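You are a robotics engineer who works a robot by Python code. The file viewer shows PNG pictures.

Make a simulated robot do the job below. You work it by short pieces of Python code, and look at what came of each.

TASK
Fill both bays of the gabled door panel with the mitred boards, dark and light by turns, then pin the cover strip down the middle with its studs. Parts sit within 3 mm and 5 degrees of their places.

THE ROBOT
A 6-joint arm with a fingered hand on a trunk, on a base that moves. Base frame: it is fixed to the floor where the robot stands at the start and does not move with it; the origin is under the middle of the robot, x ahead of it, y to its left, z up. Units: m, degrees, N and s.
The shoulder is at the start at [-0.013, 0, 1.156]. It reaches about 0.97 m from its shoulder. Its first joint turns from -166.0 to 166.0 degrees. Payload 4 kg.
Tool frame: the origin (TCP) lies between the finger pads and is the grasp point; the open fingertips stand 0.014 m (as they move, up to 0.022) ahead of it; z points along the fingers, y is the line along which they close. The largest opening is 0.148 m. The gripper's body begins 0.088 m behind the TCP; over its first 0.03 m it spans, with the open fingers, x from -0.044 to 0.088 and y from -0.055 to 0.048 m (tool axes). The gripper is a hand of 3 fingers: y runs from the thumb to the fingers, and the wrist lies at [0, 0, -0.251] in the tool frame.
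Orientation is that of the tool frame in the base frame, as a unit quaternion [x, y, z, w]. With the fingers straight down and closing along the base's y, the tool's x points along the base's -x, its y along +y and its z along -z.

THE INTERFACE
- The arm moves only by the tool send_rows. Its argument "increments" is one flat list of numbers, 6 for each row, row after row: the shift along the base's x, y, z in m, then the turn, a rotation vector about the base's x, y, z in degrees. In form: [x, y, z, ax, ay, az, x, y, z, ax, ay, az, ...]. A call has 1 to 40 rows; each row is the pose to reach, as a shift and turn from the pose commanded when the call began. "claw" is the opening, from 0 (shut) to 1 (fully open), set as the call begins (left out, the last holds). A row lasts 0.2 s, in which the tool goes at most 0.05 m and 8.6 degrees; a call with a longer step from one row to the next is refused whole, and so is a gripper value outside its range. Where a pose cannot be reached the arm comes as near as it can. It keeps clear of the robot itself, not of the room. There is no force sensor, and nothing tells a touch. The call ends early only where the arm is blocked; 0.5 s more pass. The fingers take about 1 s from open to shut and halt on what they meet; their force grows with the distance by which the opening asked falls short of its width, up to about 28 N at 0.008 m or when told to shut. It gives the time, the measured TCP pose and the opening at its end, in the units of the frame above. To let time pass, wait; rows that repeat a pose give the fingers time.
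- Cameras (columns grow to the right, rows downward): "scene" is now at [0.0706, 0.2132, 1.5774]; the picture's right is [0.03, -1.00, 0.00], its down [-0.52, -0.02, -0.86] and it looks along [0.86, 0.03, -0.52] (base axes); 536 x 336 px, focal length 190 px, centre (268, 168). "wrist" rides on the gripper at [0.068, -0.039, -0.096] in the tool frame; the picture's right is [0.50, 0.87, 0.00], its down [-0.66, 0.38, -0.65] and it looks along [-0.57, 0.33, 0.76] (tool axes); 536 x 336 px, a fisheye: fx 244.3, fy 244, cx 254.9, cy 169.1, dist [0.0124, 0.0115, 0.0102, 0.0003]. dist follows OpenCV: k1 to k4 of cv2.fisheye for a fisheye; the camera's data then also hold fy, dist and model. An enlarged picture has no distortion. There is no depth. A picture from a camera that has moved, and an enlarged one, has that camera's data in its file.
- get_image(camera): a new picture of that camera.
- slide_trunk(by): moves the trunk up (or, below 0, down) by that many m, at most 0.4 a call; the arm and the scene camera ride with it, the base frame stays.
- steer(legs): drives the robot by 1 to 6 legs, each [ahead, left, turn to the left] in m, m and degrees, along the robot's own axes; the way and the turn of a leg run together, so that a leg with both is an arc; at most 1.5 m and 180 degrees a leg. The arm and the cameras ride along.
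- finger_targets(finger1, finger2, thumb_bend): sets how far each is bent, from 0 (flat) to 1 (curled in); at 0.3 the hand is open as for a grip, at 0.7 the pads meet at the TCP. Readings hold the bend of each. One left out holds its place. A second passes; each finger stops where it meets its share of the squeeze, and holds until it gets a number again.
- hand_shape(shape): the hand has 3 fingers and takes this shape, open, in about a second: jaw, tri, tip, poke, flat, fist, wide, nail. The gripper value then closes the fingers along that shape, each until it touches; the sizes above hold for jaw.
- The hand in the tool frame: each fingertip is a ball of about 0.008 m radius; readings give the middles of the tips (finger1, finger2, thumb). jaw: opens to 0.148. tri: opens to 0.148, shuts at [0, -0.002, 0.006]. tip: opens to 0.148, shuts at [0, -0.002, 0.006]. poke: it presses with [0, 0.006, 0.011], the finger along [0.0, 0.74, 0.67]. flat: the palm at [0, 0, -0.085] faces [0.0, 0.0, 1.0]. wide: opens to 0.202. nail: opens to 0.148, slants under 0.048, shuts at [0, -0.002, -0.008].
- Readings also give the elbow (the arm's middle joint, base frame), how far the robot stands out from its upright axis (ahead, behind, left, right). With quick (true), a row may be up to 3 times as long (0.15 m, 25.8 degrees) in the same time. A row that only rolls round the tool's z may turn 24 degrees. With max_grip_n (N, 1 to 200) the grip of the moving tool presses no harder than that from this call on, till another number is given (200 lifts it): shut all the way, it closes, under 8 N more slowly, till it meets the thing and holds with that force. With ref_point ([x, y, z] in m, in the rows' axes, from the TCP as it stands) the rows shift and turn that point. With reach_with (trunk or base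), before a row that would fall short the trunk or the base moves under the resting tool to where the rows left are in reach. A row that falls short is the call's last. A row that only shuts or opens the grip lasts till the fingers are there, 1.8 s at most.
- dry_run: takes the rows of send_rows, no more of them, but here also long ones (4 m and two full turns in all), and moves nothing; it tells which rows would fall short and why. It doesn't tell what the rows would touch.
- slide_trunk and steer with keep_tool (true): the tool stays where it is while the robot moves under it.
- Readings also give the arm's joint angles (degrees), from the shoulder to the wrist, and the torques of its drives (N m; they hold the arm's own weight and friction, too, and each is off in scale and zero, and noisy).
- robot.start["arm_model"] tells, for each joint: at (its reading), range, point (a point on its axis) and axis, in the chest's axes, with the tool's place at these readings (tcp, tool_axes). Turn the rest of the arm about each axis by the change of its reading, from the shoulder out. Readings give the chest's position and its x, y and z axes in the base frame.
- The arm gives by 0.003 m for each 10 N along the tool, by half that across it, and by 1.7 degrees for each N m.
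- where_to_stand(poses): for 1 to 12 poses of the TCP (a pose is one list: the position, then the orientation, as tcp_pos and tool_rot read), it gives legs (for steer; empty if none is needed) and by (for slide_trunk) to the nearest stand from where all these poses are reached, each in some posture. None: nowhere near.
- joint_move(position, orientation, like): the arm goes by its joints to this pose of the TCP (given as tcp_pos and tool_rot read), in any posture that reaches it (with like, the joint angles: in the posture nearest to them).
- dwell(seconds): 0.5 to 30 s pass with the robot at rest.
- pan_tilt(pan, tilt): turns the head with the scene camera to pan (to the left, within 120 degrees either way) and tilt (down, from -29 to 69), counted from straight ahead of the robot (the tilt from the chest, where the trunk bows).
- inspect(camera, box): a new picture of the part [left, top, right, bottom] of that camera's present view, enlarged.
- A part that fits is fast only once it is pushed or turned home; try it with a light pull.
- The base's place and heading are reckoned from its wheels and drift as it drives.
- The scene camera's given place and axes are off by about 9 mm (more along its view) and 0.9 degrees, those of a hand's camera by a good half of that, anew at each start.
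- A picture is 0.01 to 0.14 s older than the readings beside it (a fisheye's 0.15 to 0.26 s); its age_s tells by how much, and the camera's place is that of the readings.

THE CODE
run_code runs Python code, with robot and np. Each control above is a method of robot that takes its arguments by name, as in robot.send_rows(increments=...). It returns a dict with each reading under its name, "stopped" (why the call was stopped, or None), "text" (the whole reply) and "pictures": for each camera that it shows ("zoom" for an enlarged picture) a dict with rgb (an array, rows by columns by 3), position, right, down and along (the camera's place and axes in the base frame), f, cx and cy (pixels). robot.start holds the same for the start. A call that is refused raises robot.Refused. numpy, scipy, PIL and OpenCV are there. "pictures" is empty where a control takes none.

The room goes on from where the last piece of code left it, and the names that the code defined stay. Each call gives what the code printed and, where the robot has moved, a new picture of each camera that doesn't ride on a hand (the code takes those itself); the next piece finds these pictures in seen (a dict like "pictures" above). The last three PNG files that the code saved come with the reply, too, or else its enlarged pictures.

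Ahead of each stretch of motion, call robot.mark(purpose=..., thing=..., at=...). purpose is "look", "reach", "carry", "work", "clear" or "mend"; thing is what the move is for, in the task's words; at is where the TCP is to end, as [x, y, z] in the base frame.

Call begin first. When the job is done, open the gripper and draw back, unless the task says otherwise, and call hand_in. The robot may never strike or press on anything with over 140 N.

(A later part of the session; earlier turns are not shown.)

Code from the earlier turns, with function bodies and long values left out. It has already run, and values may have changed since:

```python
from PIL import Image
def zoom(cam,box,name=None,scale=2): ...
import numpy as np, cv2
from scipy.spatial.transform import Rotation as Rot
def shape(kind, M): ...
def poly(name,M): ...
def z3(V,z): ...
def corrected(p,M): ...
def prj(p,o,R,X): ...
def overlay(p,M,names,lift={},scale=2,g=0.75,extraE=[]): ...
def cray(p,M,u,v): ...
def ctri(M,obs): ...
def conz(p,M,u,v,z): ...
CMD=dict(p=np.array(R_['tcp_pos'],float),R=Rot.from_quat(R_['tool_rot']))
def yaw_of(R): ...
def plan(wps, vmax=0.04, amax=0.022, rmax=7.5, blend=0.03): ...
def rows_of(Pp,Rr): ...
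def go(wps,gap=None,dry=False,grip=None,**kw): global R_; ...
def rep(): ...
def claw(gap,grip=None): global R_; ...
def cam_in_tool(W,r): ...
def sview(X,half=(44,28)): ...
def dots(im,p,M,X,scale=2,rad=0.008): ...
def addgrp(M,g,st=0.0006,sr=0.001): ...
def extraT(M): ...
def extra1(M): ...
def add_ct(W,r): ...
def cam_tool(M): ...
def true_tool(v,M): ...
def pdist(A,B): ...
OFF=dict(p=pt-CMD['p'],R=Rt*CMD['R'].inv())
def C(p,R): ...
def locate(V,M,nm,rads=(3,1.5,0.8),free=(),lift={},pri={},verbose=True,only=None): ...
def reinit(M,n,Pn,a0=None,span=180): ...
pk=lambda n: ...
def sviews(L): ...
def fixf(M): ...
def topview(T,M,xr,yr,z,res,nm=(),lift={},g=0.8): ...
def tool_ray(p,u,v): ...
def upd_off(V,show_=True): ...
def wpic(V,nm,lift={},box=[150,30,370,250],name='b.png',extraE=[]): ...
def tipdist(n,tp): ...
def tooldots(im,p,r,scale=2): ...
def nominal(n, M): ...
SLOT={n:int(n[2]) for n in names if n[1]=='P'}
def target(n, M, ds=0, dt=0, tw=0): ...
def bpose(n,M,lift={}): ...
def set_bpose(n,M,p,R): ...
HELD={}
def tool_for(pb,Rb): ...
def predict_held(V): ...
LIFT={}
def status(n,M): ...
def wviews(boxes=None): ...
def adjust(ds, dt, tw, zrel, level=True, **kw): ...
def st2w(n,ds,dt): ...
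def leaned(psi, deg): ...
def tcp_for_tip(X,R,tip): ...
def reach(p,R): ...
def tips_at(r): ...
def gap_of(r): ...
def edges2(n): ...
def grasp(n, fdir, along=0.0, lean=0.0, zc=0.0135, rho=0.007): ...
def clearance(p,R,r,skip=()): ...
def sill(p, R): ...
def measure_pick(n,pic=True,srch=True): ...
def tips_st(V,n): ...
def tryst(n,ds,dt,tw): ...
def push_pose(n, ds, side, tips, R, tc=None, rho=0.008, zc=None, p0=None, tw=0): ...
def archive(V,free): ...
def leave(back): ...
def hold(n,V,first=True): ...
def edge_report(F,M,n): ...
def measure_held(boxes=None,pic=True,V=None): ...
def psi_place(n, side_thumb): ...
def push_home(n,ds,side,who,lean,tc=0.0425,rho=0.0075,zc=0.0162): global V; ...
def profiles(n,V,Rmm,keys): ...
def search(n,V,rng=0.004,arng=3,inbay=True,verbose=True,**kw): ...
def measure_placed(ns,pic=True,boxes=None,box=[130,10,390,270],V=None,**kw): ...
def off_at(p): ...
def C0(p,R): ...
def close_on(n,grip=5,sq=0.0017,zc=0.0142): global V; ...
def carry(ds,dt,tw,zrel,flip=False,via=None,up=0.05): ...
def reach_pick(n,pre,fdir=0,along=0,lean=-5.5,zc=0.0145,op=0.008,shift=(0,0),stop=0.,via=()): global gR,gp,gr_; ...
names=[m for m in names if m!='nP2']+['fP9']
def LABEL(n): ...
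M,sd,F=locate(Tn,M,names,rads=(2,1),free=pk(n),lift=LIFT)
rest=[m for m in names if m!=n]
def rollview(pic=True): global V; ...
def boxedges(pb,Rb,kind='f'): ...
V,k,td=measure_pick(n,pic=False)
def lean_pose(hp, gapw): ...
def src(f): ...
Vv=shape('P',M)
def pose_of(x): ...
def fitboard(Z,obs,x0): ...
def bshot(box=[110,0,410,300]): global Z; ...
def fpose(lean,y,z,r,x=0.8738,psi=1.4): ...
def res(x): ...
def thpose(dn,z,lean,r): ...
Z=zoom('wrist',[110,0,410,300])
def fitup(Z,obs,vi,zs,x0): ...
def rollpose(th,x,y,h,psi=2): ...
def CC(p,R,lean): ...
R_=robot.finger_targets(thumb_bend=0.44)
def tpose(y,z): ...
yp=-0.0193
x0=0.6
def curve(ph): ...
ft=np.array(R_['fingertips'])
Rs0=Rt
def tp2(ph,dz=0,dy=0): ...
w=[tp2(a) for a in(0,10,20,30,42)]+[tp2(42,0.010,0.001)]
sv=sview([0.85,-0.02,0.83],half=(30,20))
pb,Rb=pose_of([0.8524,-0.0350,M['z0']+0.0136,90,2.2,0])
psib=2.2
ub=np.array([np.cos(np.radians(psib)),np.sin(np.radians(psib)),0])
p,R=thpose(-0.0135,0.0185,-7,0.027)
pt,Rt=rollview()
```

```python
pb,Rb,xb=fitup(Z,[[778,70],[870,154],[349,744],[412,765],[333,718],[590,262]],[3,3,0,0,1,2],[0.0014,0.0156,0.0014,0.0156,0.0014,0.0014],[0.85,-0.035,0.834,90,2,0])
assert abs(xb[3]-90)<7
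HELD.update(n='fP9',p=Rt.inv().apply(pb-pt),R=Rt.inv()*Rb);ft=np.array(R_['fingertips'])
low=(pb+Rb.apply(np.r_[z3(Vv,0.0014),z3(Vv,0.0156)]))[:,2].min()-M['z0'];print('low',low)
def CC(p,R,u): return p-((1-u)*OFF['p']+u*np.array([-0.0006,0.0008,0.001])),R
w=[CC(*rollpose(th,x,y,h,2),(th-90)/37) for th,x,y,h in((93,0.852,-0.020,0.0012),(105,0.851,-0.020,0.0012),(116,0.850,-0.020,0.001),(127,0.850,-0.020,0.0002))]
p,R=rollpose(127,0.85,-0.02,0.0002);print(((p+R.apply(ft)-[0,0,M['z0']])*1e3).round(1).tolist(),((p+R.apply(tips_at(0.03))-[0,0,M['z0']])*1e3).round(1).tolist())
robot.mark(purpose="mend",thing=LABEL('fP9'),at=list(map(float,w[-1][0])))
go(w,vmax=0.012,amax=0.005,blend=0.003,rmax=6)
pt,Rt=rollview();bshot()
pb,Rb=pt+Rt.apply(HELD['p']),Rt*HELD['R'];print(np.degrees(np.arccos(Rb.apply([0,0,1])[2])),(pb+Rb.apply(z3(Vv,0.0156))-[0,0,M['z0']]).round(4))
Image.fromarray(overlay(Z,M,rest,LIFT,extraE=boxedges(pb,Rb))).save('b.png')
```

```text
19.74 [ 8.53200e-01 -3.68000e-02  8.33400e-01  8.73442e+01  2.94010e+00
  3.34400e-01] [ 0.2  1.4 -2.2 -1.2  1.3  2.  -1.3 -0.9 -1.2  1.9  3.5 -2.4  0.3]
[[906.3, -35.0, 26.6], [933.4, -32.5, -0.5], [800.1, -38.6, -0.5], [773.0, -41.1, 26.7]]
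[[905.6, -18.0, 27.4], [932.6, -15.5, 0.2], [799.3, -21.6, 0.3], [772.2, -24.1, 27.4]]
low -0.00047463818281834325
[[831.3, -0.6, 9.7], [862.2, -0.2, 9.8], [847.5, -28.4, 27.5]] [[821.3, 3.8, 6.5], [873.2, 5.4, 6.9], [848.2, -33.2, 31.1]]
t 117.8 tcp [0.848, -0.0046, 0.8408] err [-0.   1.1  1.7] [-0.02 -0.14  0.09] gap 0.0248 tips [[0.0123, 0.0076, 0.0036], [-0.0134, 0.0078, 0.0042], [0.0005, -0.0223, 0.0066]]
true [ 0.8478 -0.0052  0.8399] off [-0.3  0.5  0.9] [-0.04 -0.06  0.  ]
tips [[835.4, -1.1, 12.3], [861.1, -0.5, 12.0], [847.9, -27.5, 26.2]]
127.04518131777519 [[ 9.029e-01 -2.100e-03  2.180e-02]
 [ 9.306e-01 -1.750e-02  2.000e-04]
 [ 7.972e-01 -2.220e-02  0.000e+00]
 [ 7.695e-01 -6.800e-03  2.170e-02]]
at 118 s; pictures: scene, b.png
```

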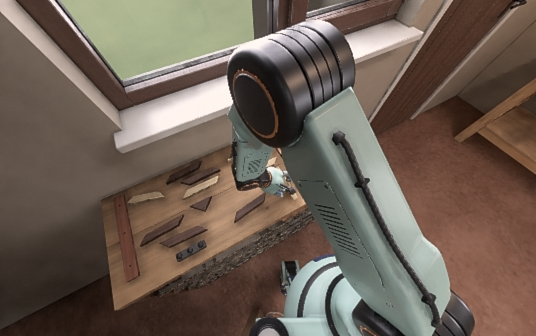

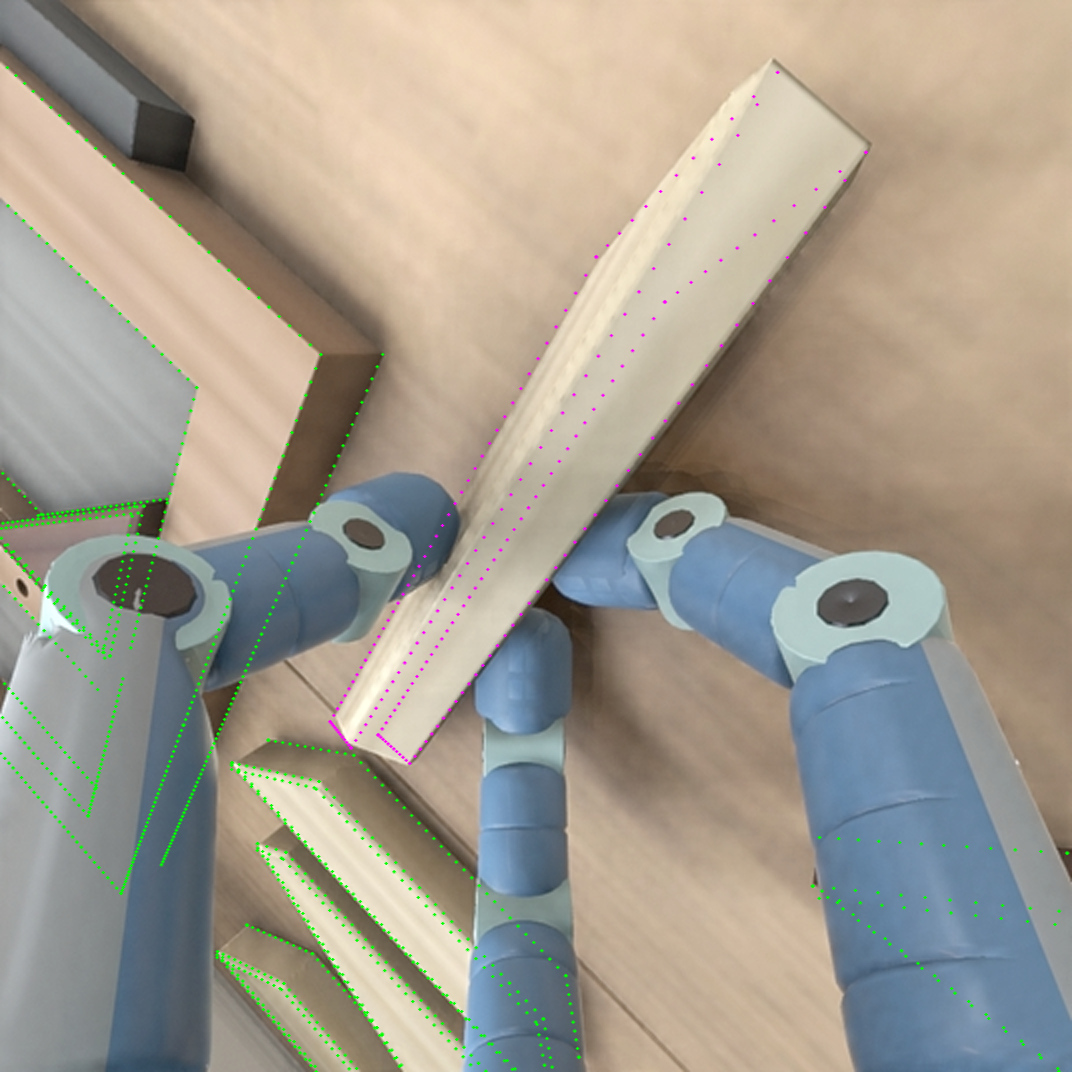

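```python
pb,Rb,xb=fitup(Z,[[773,59],[872,146],[349,744],[411,764],[331,718],[590,262]],[3,3,0,0,1,2],[0.0014,0.0156,0.0014,0.0156,0.0014,0.0014],[0.85,-0.025,0.838,127,2,0])
assert xb[3]>122
def fpose(lean,y,z,r,x=0.8482,psi=1.6):
    R=leaned(psi,-lean);m=R.apply(tips_at(r)[:2].mean(0));p=np.array([x,y,M['z0']+z])-m
    return C(p,R)
l0=np.degrees(np.arcsin(-Rt.apply([0,1,0])[2]));print('lean',l0,'psi',yaw_of(Rt))
w=[fpose(l,y,z,0.029) for l,y,z in((l0-2,0.004,0.0102),(22,0.0045,0.0106),(12,0.005,0.0108),(3,0.0055,0.011))]
go(w,gap=gap_of(0.029),vmax=0.01,amax=0.008,blend=0.002,rmax=6)
pt,Rt=rollview();bshot()
```

```text
22.67 [ 8.503000e-01 -2.450000e-02  8.422000e-01  1.258899e+02 -1.996000e-01
 -2.372500e+00] [ 0.8  2.  -2.  -0.7  0.   2.  -1.9  0.   0.8  0.8  2.6 -3.9 -2.4]
[[903.4, -14.9, 31.6], [930.5, -30.0, 8.9], [797.1, -34.0, 12.2], [770.0, -18.9, 34.9]]
[[902.8, -1.2, 21.7], [929.9, -16.3, -1.0], [796.5, -20.3, 2.2], [769.4, -5.2, 24.9]]
lean 32.91634039766385 psi 1.4161577132122147
t 119.7 tcp [0.8481, -0.0077, 0.838] err [-0.8  1.5  1. ] [-0.25  0.1   0.  ] gap 0.0423 tips [[0.0247, 0.0138, 0.0064], [-0.0252, 0.0146, 0.0054], [0.0004, -0.0293, 0.0064]]
true [ 0.8475 -0.009   0.8382] off [-1.4  0.2  1.2] [-0.14  0.07 -0.01]
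tips [[822.4, 3.8, 10.8], [872.3, 6.0, 11.7], [847.9, -38.6, 13.1]]
at 120 s; pictures: scene, b.png
```

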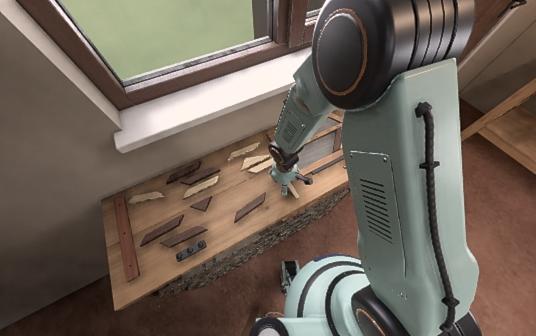

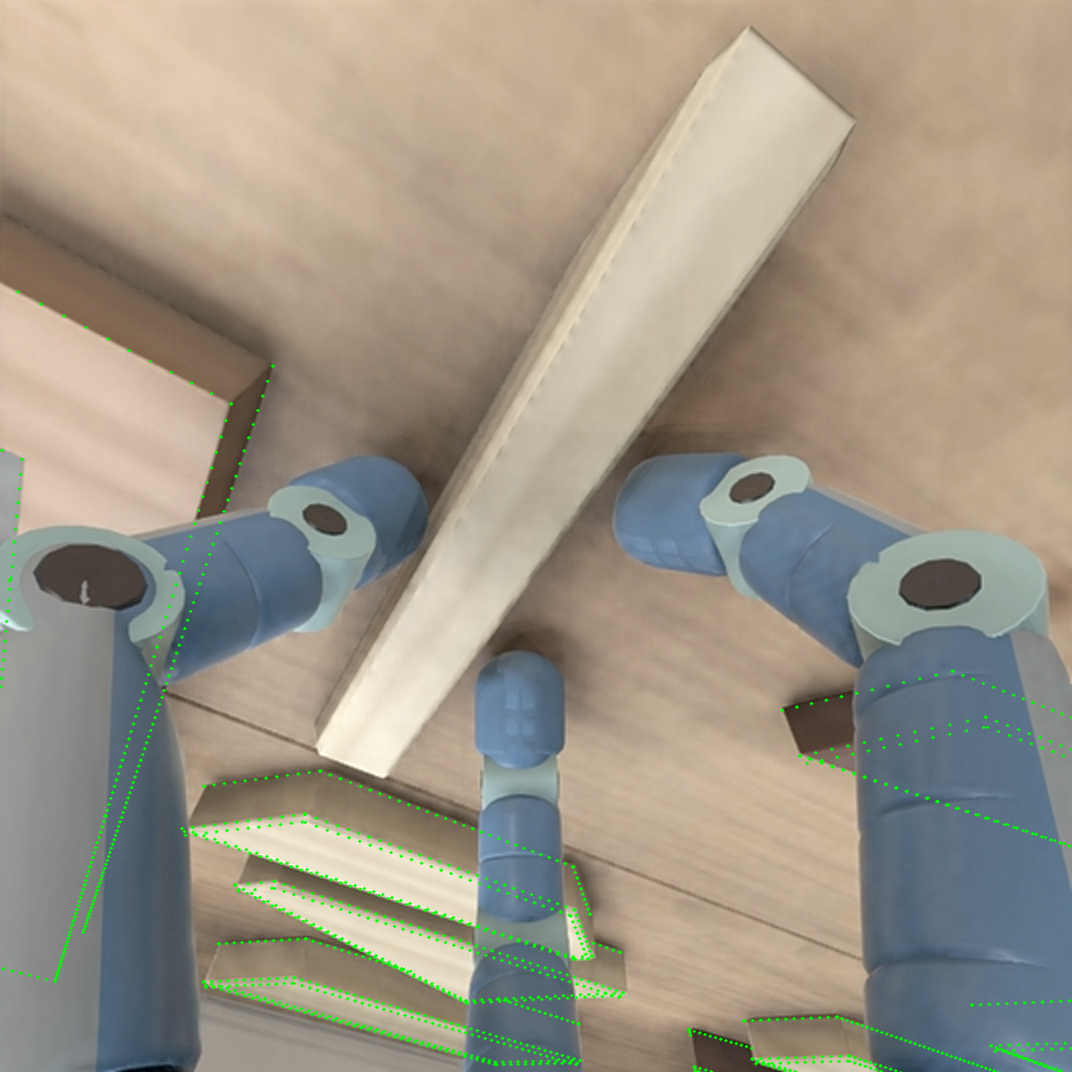

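```python
pb,Rb,xb=fitup(Z,[[750,27],[855,122],[319,751],[386,778],[316,730]],[3,3,0,0,1],[0.0014,0.0156,0.0014,0.0156,0.0014],[0.85,-0.03,0.834,90,2,0])
psib=xb[4];ub=np.array([np.cos(np.radians(psib)),np.sin(np.radians(psib)),0]);nb=np.array([-ub[1],ub[0],0]);rear=np.array([xb[0],xb[1],M['z0']])
assert abs(psib-2)<4
p,R=thpose(-0.0155,0.0215,0,0.029);print(((p+R.apply(tips_at(0.029))-[0,0,M['z0']])*1e3).round(1).tolist())
robot.mark(purpose="mend",thing=LABEL('fP9'),at=list(map(float,p)))
go([C(p,R)],vmax=0.008,amax=0.006)
claw(gap_of(0.0160),grip=5)
pt,Rt=rollview();bshot();Image.fromarray(overlay(Z,M,rest,LIFT,extraE=boxedges(pb,Rb))).save('b.png')
```

```text
8.19 [ 8.49800e-01 -3.02000e-02  8.33200e-01  8.99455e+01  1.78820e+00
  1.80000e-03] [ 1.   1.4 -0.8 -1.7  1.2  1.3 -2.3 -1.   0.6  0.1  0. ]
[[902.9, -28.6, 26.5], [930.1, -27.7, -0.7], [796.6, -31.9, -0.7], [769.5, -32.8, 26.5]]
[[902.3, -11.6, 26.5], [929.5, -10.7, -0.7], [796.1, -14.9, -0.7], [768.9, -15.8, 26.5]]
[[823.8, -3.0, 21.5], [874.0, -1.5, 21.5], [850.2, -45.7, 21.5]]
t 120.6 tcp [0.8517, -0.0162, 0.8475] err [1.  0.8 1.1] [ 0.09 -0.27  0.15] gap 0.0428 tips [[0.0247, 0.0138, 0.0064], [-0.0252, 0.0146, 0.0054], [0.0004, -0.0293, 0.0064]]
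t 121.7 tcp [0.8515, -0.0162, 0.8474] err [0.8 0.8 1. ] [ 0.09 -0.27  0.15] gap 0.0251 tips [[0.0144, 0.0103, 0.0048], [-0.0148, 0.0096, 0.0043], [-0.0003, -0.0201, 0.0056]]
true [ 0.8499 -0.0165  0.847 ] off [-0.8  0.4  0.6] [-0.05 -0.16  0.23]
tips [[835.1, -6.7, 21.9], [864.3, -6.4, 22.5], [850.9, -36.6, 21.1]]
at 122 s; pictures: scene, b.png
```

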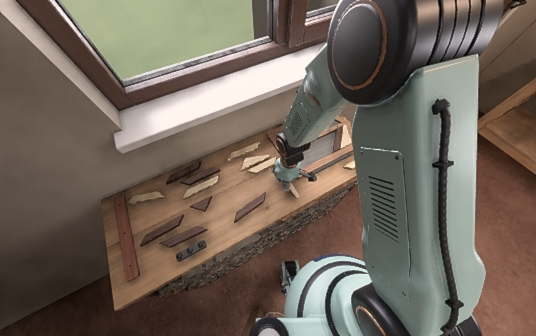

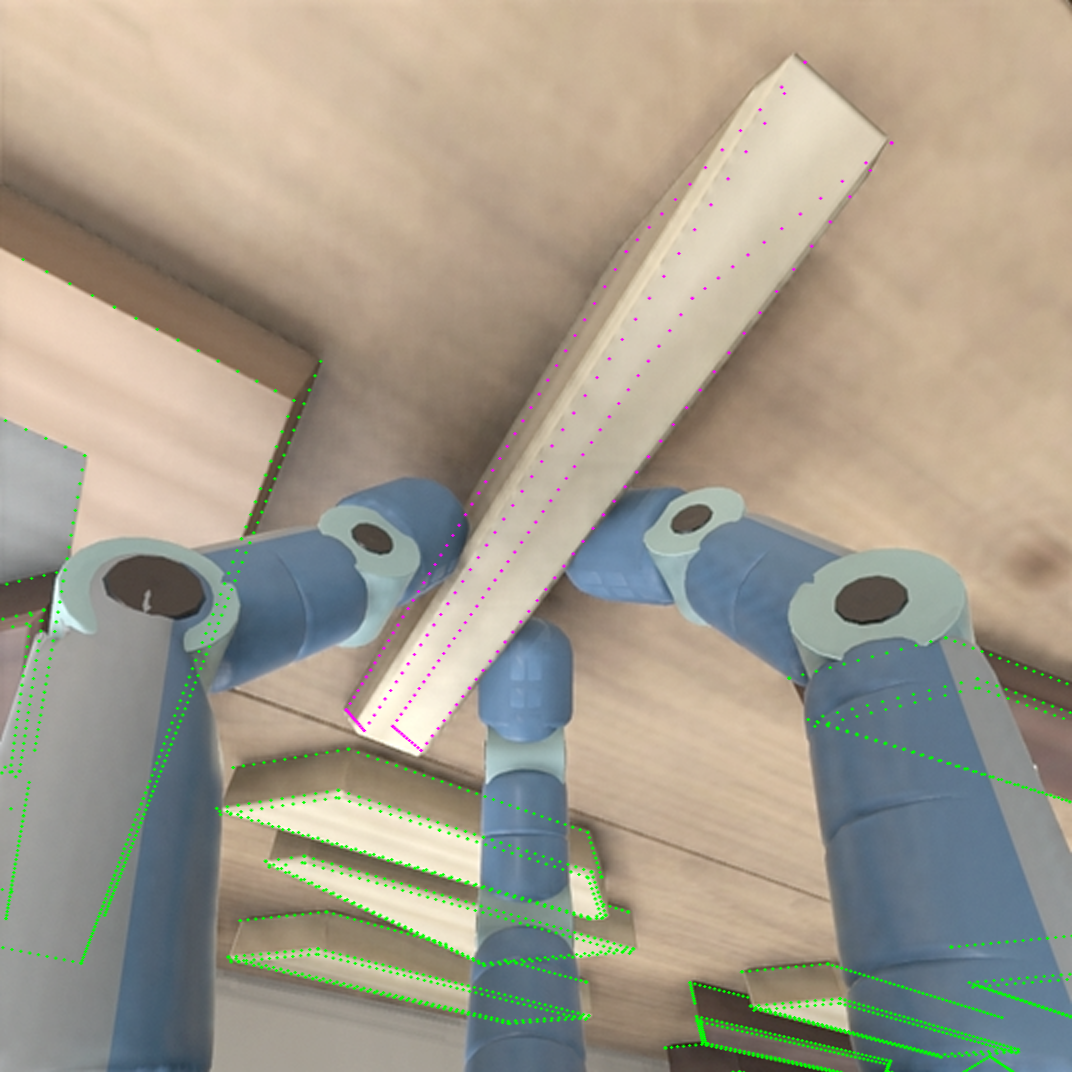

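```python
pb,Rb,xb=fitup(Z,[[796,54],[888,139],[358,732],[419,756],[346,709]],[3,3,0,0,1],[0.0014,0.0156,0.0014,0.0156,0.0014],[0.85,-0.03,0.834,90,2,0])
assert abs(xb[3]-90)<7
pb,Rb=pose_of([xb[0],xb[1],M['z0']+0.0136,90,xb[4],0])
HELD.update(n='fP9',p=Rt.inv().apply(pb-pt),R=Rt.inv()*Rb);ft=np.array(R_['fingertips'])
w=[CC(*rollpose(th,x,y,h,2),(th-90)/41) for th,x,y,h in((93,0.850,-0.017,0.0012),(105,0.849,-0.022,0.0012),(118,0.848,-0.026,0.001),(131,0.848,-0.028,0.0003))]
p,R=rollpose(131,0.848,-0.028,0.0003);print(((p+R.apply(ft)-[0,0,M['z0']])*1e3).round(1).tolist())
robot.mark(purpose="mend",thing=LABEL('fP9'),at=list(map(float,w[-1][0])))
go(w,vmax=0.012,amax=0.005,blend=0.003,rmax=6)
pt,Rt=rollview();ft=np.array(R_['fingertips']);fm=pt+Rt.apply(ft[:2].mean(0));l0=np.degrees(np.arcsin(-Rt.apply([0,1,0])[2]));print('lean',l0)
w=[fpose(l0,fm[1]+dy,z,0.0245,x=fm[0],psi=yaw_of(Rt)) for dy,z in((0.004,0.0100),(0.012,0.0102),(0.024,0.0106))]
go(w,gap=gap_of(0.0245),vmax=0.006,amax=0.004,blend=0.002,rmax=6)
pt,Rt=rollview();bshot([80,0,400,320])
```

```text
5.28 [ 8.49900e-01 -3.09000e-02  8.33900e-01  8.76539e+01  2.07070e+00
  1.09600e-01] [ 0.8  0.9 -0.6 -1.2  0.8  0.1 -1.5 -1.2  0.2  1.7  0.1]
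[[903.1, -29.6, 27.1], [930.2, -27.6, -0.0], [796.8, -32.1, -0.0], [769.7, -34.2, 27.1]]
[[902.5, -12.6, 27.8], [929.6, -10.6, 0.7], [796.2, -15.2, 0.7], [769.1, -17.2, 27.8]]
[[833.3, -7.3, 10.9], [862.5, -6.4, 11.8], [848.8, -30.3, 30.2]]
t 124.1 tcp [0.849, -0.0112, 0.8408] err [0.5 1.  0.2] [ 0.06 -0.23  0.  ] gap 0.024 tips [[0.0117, 0.0084, 0.0037], [-0.0138, 0.0087, 0.0041], [-0.0003, -0.0201, 0.0056]]
true [ 0.8474 -0.0115  0.8413] off [-1.   0.7  0.6] [ 0.01 -0.19  0.01]
tips [[835.6, -8.0, 12.5], [861.1, -7.1, 12.2], [848.4, -30.3, 29.9]]
lean 40.915383234903665
t 125.7 tcp [0.8509, 0.0116, 0.8434] err [1.3 1.3 0.7] [ 0.06 -0.06 -0.11] gap 0.0312 tips [[0.021, 0.0132, 0.0057], [-0.0212, 0.0129, 0.0053], [0.0004, -0.0236, 0.0066]]
true [0.8479 0.0112 0.843 ] off [-1.7  0.9  0.3] [-0.07 -0.02 -0.1 ]
tips [[826.7, 16.8, 9.8], [868.8, 18.1, 10.1], [848.2, -11.0, 33.2]]
at 126 s; pictures: scene, b.png
```

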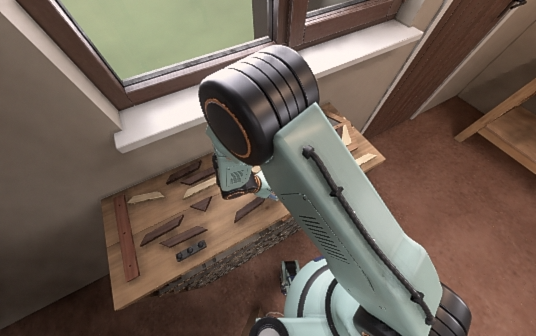

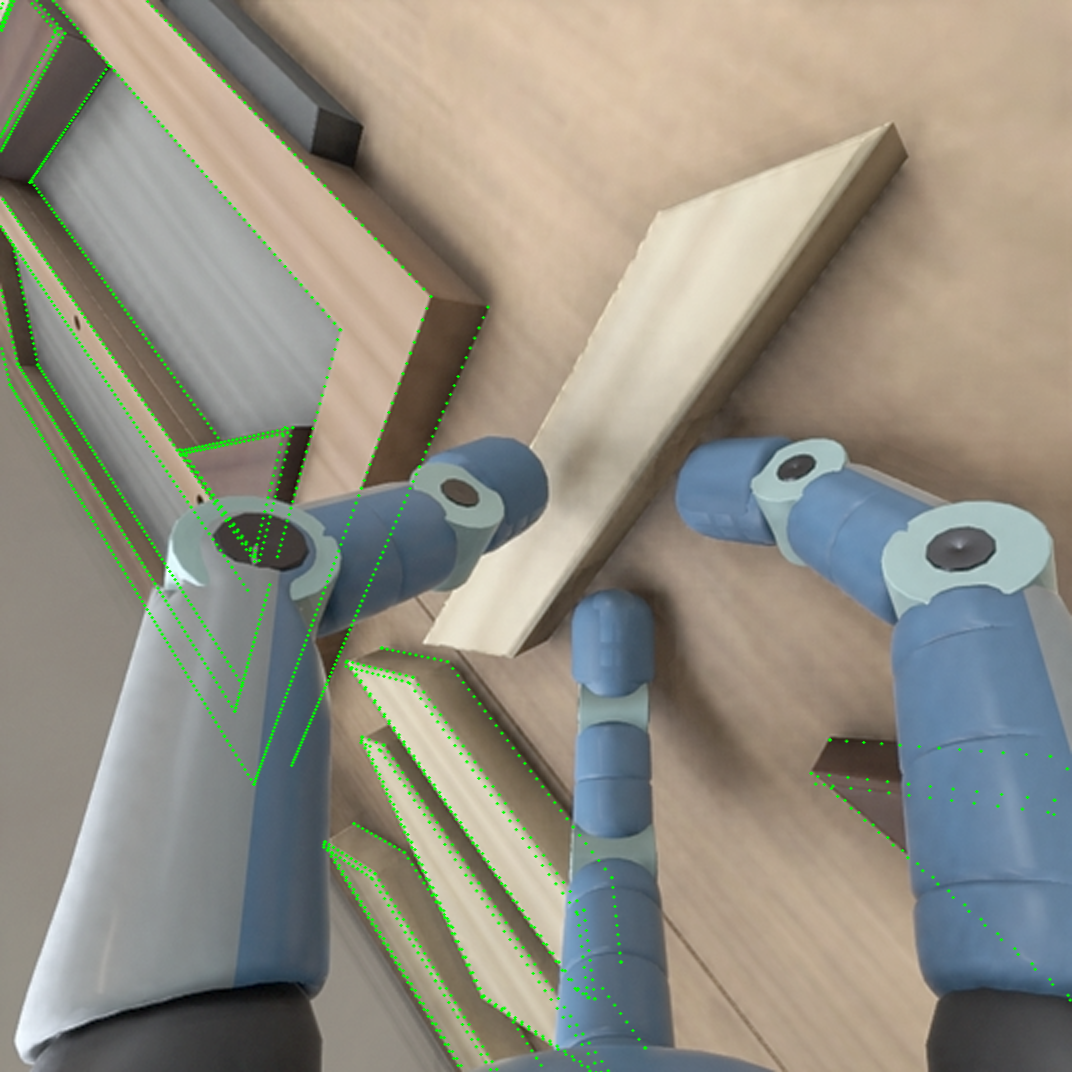

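```python
Pn=np.array([conz(Z,M,u/2,v/2,M['z0']+0.016)[:2] for u,v in((892,123),(659,212),(424,643),(513,657))]);print(Pn.round(4))
names[:]=[m for m in names if m!='fP9']+['nP2']
c=Pn.mean(0);M.update({'nP2.x':c[0],'nP2.y':c[1],'nP2.a':np.radians(-43),'nP2.z':0,'nP2.gx':0,'nP2.gy':0});print(poly('nP2',M).round(4))
M.update(locate(V,M,names,rads=(4,2.5,1.2,0.7),free=pk('nP2'),lift=LIFT,verbose=True,pri={k:(M[k],0.05 if k[-1]=='a' else 0.003) for k in pk('nP2')})[0])
Image.fromarray(overlay(Z,M,names,LIFT)).save('b.png')
print(LIFT,SLOT,LABEL('nP2'))
p,R,r,psi=grasp('nP2',90,lean=-5.5,zc=0.0138);print(p,r,psi,clearance(p,R,r+0.008),(p+R.apply(tips_at(r+0.008))).round(4))
```

```text
[[ 7.674e-01  5.000e-04]
 [ 7.954e-01 -2.600e-02]
 [ 9.280e-01 -2.230e-02]
 [ 8.999e-01  4.000e-03]]
[[ 7.669e-01 -2.000e-04]
 [ 7.950e-01 -2.640e-02]
 [ 9.284e-01 -2.170e-02]
 [ 9.003e-01  4.500e-03]]
w62 n 1877 med 0.106
{'w62.t0': (-1.66, 0.14), 'w62.t1': (0.42, 0.14), 'w62.t2': (-1.55, 0.14), 'w62.r0': (0.0, 0.01), 'w62.r1': (0.03, 0.03), 'w62.r2': (0.05, 0.03), 'nP2.x': (848.09, 0.19), 'nP2.y': (-11.29, 0.12), 'nP2.a': (-43.44, 0.08)}
{'nT0': 'bay', 'nQ0': 'bay', 'nP5': 'bay'} {'fP1': 1, 'fP3': 3, 'fP5': 5, 'fP2': 2, 'fP4': 4, 'nP1': 1, 'nP3': 3, 'nP5': 5, 'nP2': 4, 'nP4': 2, 'fP9': 4} light mitred board for the near bay
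[ 0.84789036 -0.00387637  0.83924099] 0.027593702599750983 1.5650787926897465 ([('nP2', [11.0, 11.0, 15.0])], array([11.4, 11.4, 16.6])) [[ 0.8166  0.0124  0.8318]
 [ 0.8782  0.0141  0.8318]
 [ 0.8489 -0.0398  0.8369]]
at 126 s; pictures: b.png
```

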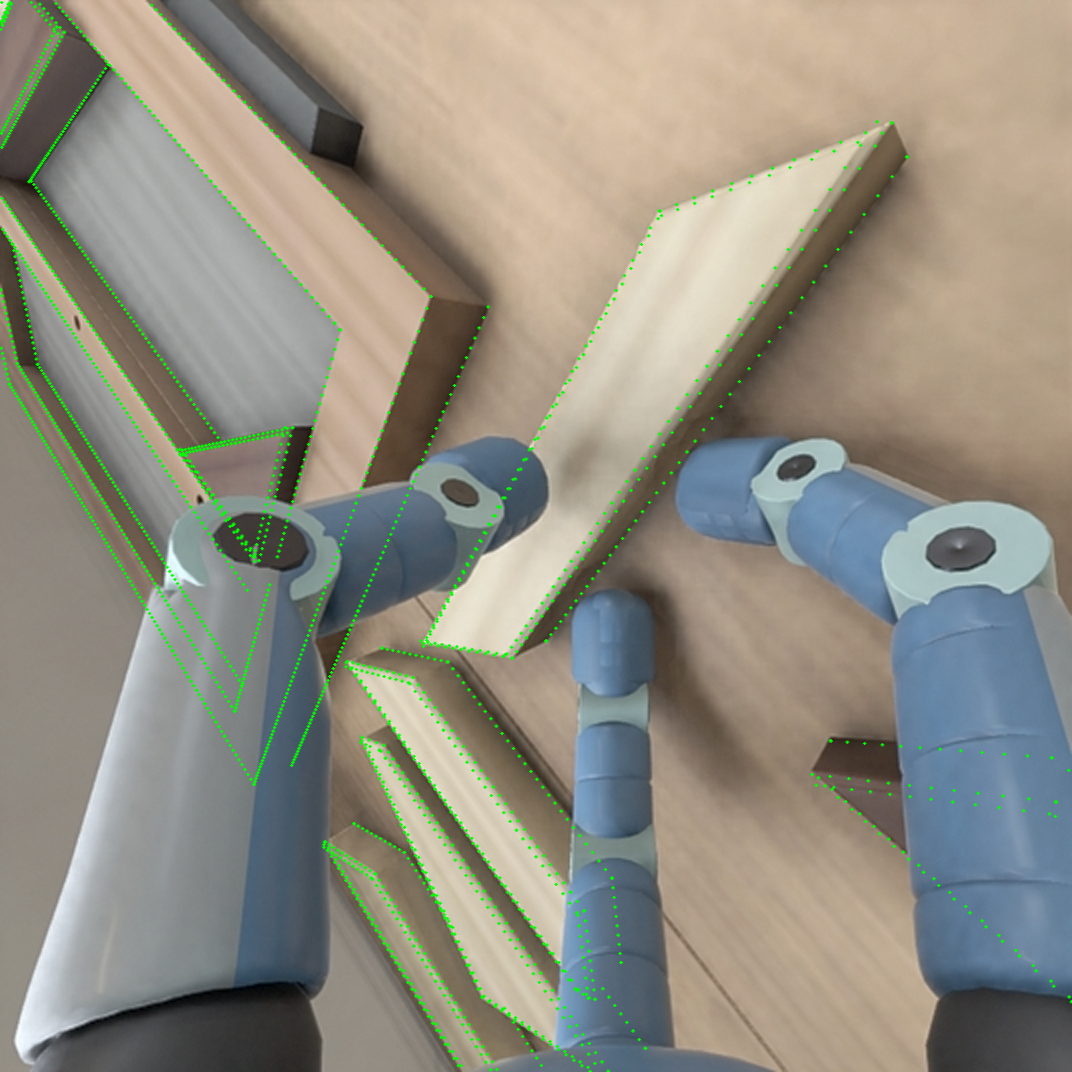

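```python
n='nP2';gp,gR,gr_,psi=grasp(n,90,lean=-5.5,zc=0.0138)
robot.mark(purpose="reach",thing=LABEL(n),at=list(map(float,gp)))
go([fpose(30,0.016,0.020,0.0245,x=0.848)],vmax=0.012,amax=0.012)
go([C0(gp+[0,0,0.016],leaned(psi,-12)),C0(gp,gR)],gap=gap_of(gr_+0.008),vmax=0.01,amax=0.007,blend=0.004,rmax=7)
V,k,td=measure_pick(n)
```

```text
t 126.6 tcp [0.8508, 0.0074, 0.8529] err [0.9 0.  1.7] [ 0.02 -0.16 -0.01] gap 0.032 tips [[0.021, 0.0132, 0.0057], [-0.0212, 0.0129, 0.0053], [0.0004, -0.0236, 0.0066]]
t 128.1 tcp [0.8483, -0.0038, 0.8396] err [1.2 1.3 1.6] [ 0.12 -0.37  0.29] gap 0.055 tips [[0.0313, 0.0187, 0.0063], [-0.0312, 0.0182, 0.0057], [0.0, -0.0362, 0.0057]]
nP2 pts 267 med 0.05 moved [ 0.88 -0.54  0.04]
true [ 0.847  -0.0049  0.8385] off [-0.1  0.2  0.4] [-0.15 -0.26  0.37]
tip heights [ 9.9 10.8 16. ] to side [11.2 11.1 16. ]
at 128 s; pictures: scene, b.png
```

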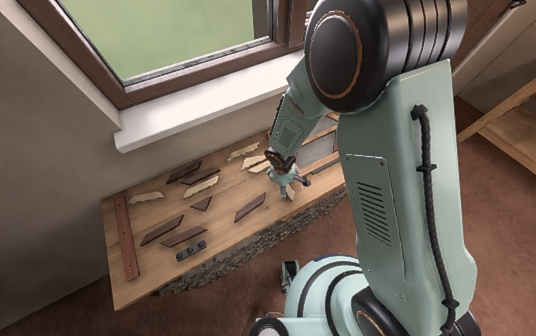

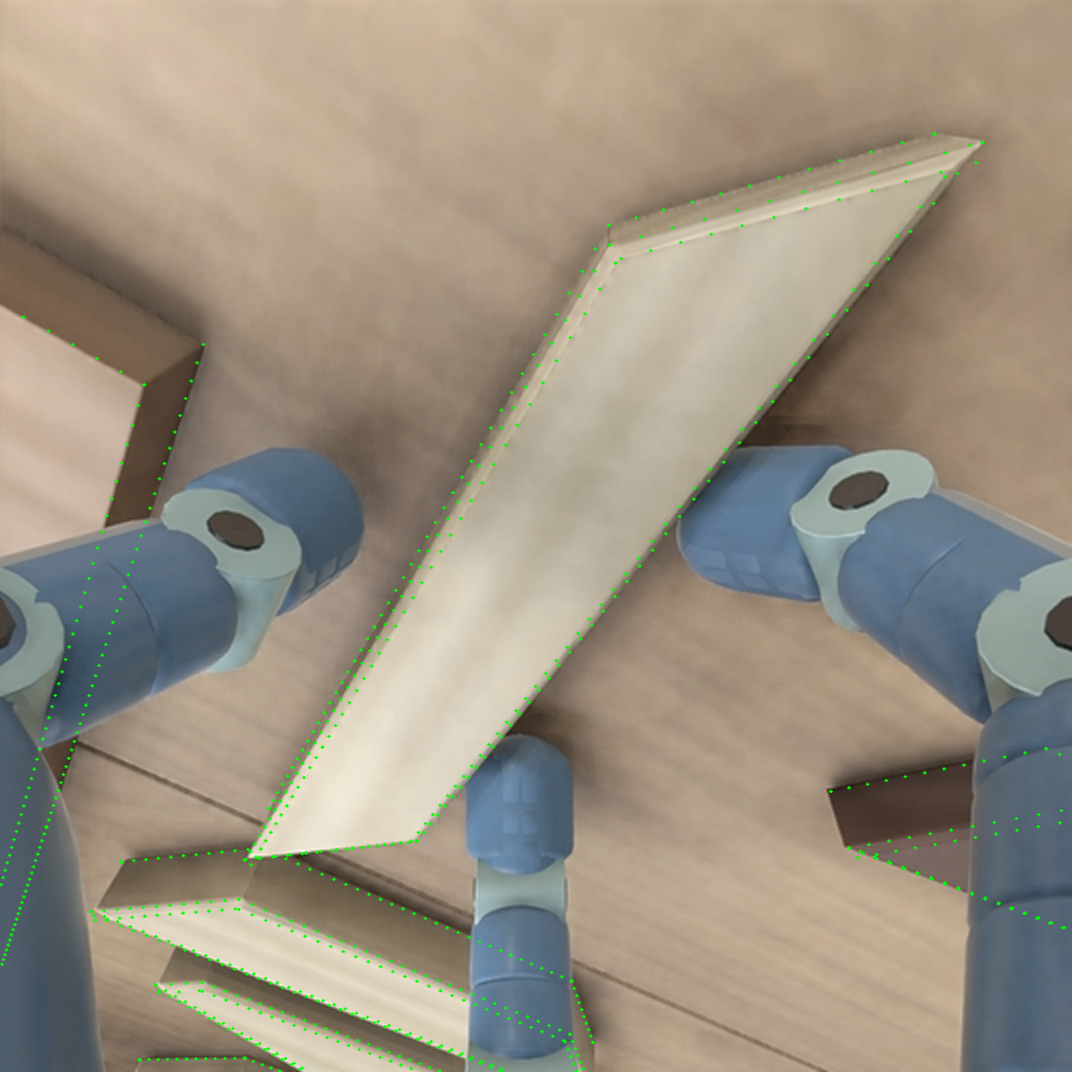

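```python
gp,gR,gr_,psi=grasp(n,90,lean=-5.5,zc=0.0135)
close_on(n,grip=6.5,sq=0.006,zc=0.0135)
carry(-0.008,0,3,0.021,up=0.04)
V,st=measure_held();tips_st(V,n)
```

```text
centre by [-0.   0.4  0.3]
t 129.2 tcp [0.8483, -0.0035, 0.8397] err [1.2 1.6 1.7] [ 0.12 -0.37  0.29] gap 0.035 tips [[0.0185, 0.0128, 0.0038], [-0.0173, 0.0134, 0.0039], [0.0, -0.0259, 0.0064]]
nP2 pts 181 med 0.19 moved [ 0.69 -0.63 -0.02]
true [ 0.8463 -0.0045  0.8389] off [-0.8  0.6  0.9] [-0.06 -0.28  0.22]
tip heights [13.5 13.5 14.7] to side [6.8 7.5 4.7]
in hand [-3.  -6.3 19.3] [  3.73   4.15 -45.06]
to [ 0.9238 -0.2727  0.8698] -46.8 sill [0.15, 0.148]
t 132.1 tcp [0.9244, -0.2721, 0.8698] err [0.2 1.5 1.2] [-0.11  0.16 -0.17] gap 0.0348 tips [[0.0169, 0.0135, 0.004], [-0.0173, 0.0134, 0.0039], [0.0, -0.0259, 0.0064]]
{'c2': (19, 0.02), 't0': (30, 0.01), 't1': (46, 0.05), 't3': (73, 0.03)}
true [ 0.9244 -0.2722  0.8701] off [0.3 1.4 1.5] [ 0.    0.2  -0.15]
in hand [-3.2 -6.4 19.5] [  3.36   4.12 -45.36]
nP2 ds -8.32 dt -0.60 twist 3.45 | gap stile 1.49 outer 2.69 | above floor 21.20 slope s 0.01 t 0.55 | to nP5 (in,out) [ 2.27 10.7 ]
tips s [156.4 181.9 195.4] t [44.6 21.7 62.6] over floor [34.6 34.7 36.1]
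at 132 s; pictures: scene, b.png
```

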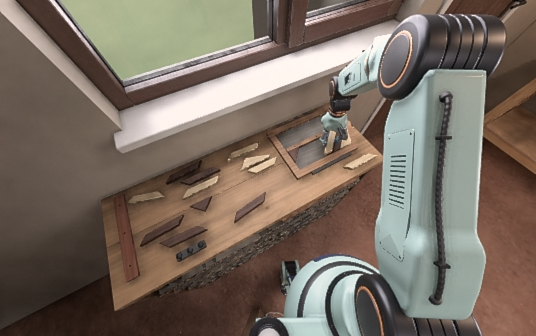

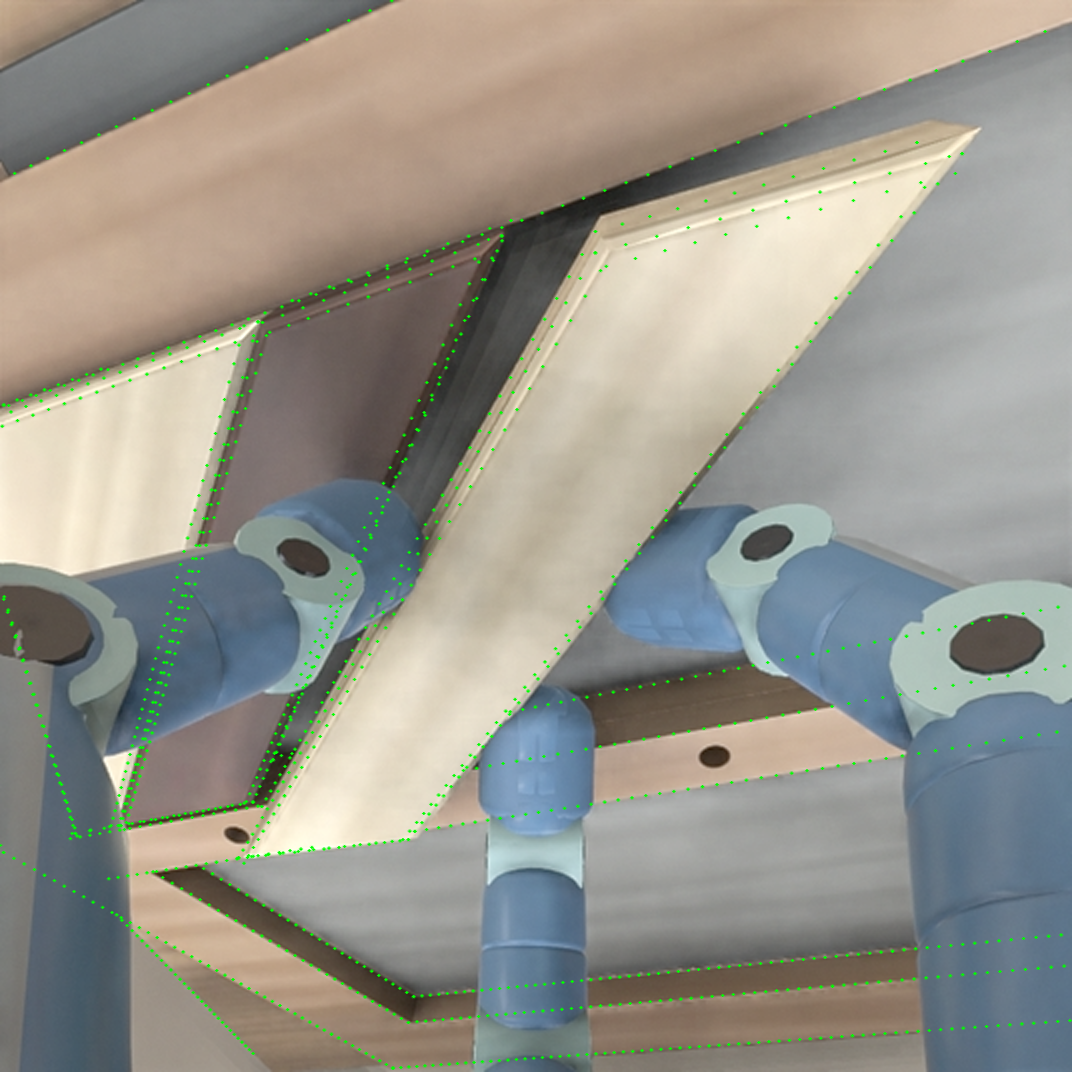

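```python
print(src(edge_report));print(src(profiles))
Z=zoom('wrist',[130,10,390,270]);Z['cam']='wrist';Z['grp']=V[0]['grp']
Z1=zoom('wrist',[265,25,375,85]);Z1['cam']='wrist';Z1['grp']=V[0]['grp'];Image.fromarray(overlay(Z1,M,names,LIFT,scale=3)).save('z.png')
o,Rc1=corrected(Z,M);Vp=poly(n,M);print(Vp)
pb,Rb=bpose(n,M);print(prj(Z,o,Rc1,pb+Rb.apply(z3((shape('P',M)*[1,-1])[::-1],0.0156)))*2)
```

```text
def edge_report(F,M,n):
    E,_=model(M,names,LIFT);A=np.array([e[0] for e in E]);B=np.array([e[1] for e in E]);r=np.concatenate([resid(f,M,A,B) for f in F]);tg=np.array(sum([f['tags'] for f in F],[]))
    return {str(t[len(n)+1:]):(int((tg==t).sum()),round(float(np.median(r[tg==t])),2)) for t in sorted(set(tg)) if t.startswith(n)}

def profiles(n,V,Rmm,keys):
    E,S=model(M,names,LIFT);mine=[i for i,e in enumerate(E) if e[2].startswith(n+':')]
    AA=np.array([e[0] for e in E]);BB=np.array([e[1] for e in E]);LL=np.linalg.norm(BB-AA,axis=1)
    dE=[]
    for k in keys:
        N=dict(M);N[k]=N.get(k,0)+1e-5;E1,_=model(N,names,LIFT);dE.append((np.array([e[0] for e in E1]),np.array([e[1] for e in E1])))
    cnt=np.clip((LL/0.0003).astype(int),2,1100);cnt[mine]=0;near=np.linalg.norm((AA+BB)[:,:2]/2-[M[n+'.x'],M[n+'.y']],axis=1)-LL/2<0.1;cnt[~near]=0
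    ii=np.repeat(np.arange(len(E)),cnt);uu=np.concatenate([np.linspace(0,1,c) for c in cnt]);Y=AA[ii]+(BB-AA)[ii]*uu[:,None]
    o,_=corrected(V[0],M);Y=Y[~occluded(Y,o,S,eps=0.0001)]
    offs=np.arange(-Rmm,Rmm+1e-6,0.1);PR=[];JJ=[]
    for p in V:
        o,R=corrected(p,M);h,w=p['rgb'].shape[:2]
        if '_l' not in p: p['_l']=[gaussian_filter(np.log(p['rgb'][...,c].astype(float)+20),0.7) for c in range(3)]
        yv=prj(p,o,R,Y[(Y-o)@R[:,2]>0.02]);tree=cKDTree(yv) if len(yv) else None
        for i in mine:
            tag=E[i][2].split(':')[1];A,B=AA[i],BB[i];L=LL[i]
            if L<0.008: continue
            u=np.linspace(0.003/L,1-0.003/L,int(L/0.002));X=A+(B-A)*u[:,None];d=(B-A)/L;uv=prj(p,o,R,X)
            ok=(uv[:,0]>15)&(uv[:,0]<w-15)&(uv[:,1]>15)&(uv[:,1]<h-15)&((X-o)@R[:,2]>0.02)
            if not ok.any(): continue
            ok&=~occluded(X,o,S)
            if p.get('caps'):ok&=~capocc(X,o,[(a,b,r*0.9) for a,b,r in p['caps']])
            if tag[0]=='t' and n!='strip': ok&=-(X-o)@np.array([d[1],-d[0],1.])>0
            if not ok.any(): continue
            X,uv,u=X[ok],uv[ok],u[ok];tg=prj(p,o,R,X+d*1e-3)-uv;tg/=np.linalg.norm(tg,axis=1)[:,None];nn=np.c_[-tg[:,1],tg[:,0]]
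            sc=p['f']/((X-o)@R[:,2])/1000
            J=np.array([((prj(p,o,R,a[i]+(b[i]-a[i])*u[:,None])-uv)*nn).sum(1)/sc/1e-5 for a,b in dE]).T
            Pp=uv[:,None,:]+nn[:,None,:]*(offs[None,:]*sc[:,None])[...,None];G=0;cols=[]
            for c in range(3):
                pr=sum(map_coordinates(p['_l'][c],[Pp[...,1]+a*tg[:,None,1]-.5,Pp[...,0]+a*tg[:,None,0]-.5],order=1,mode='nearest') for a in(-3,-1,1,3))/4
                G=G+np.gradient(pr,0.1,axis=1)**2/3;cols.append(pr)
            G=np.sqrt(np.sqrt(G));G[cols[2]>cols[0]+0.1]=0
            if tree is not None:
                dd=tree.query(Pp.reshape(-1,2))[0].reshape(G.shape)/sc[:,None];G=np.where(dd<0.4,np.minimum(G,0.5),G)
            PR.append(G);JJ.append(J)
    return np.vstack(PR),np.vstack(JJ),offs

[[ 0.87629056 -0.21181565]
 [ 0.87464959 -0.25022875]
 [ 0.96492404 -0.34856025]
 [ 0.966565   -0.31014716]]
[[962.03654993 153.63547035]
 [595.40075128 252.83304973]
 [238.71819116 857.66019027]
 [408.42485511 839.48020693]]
at 132 s; pictures: z.png
```

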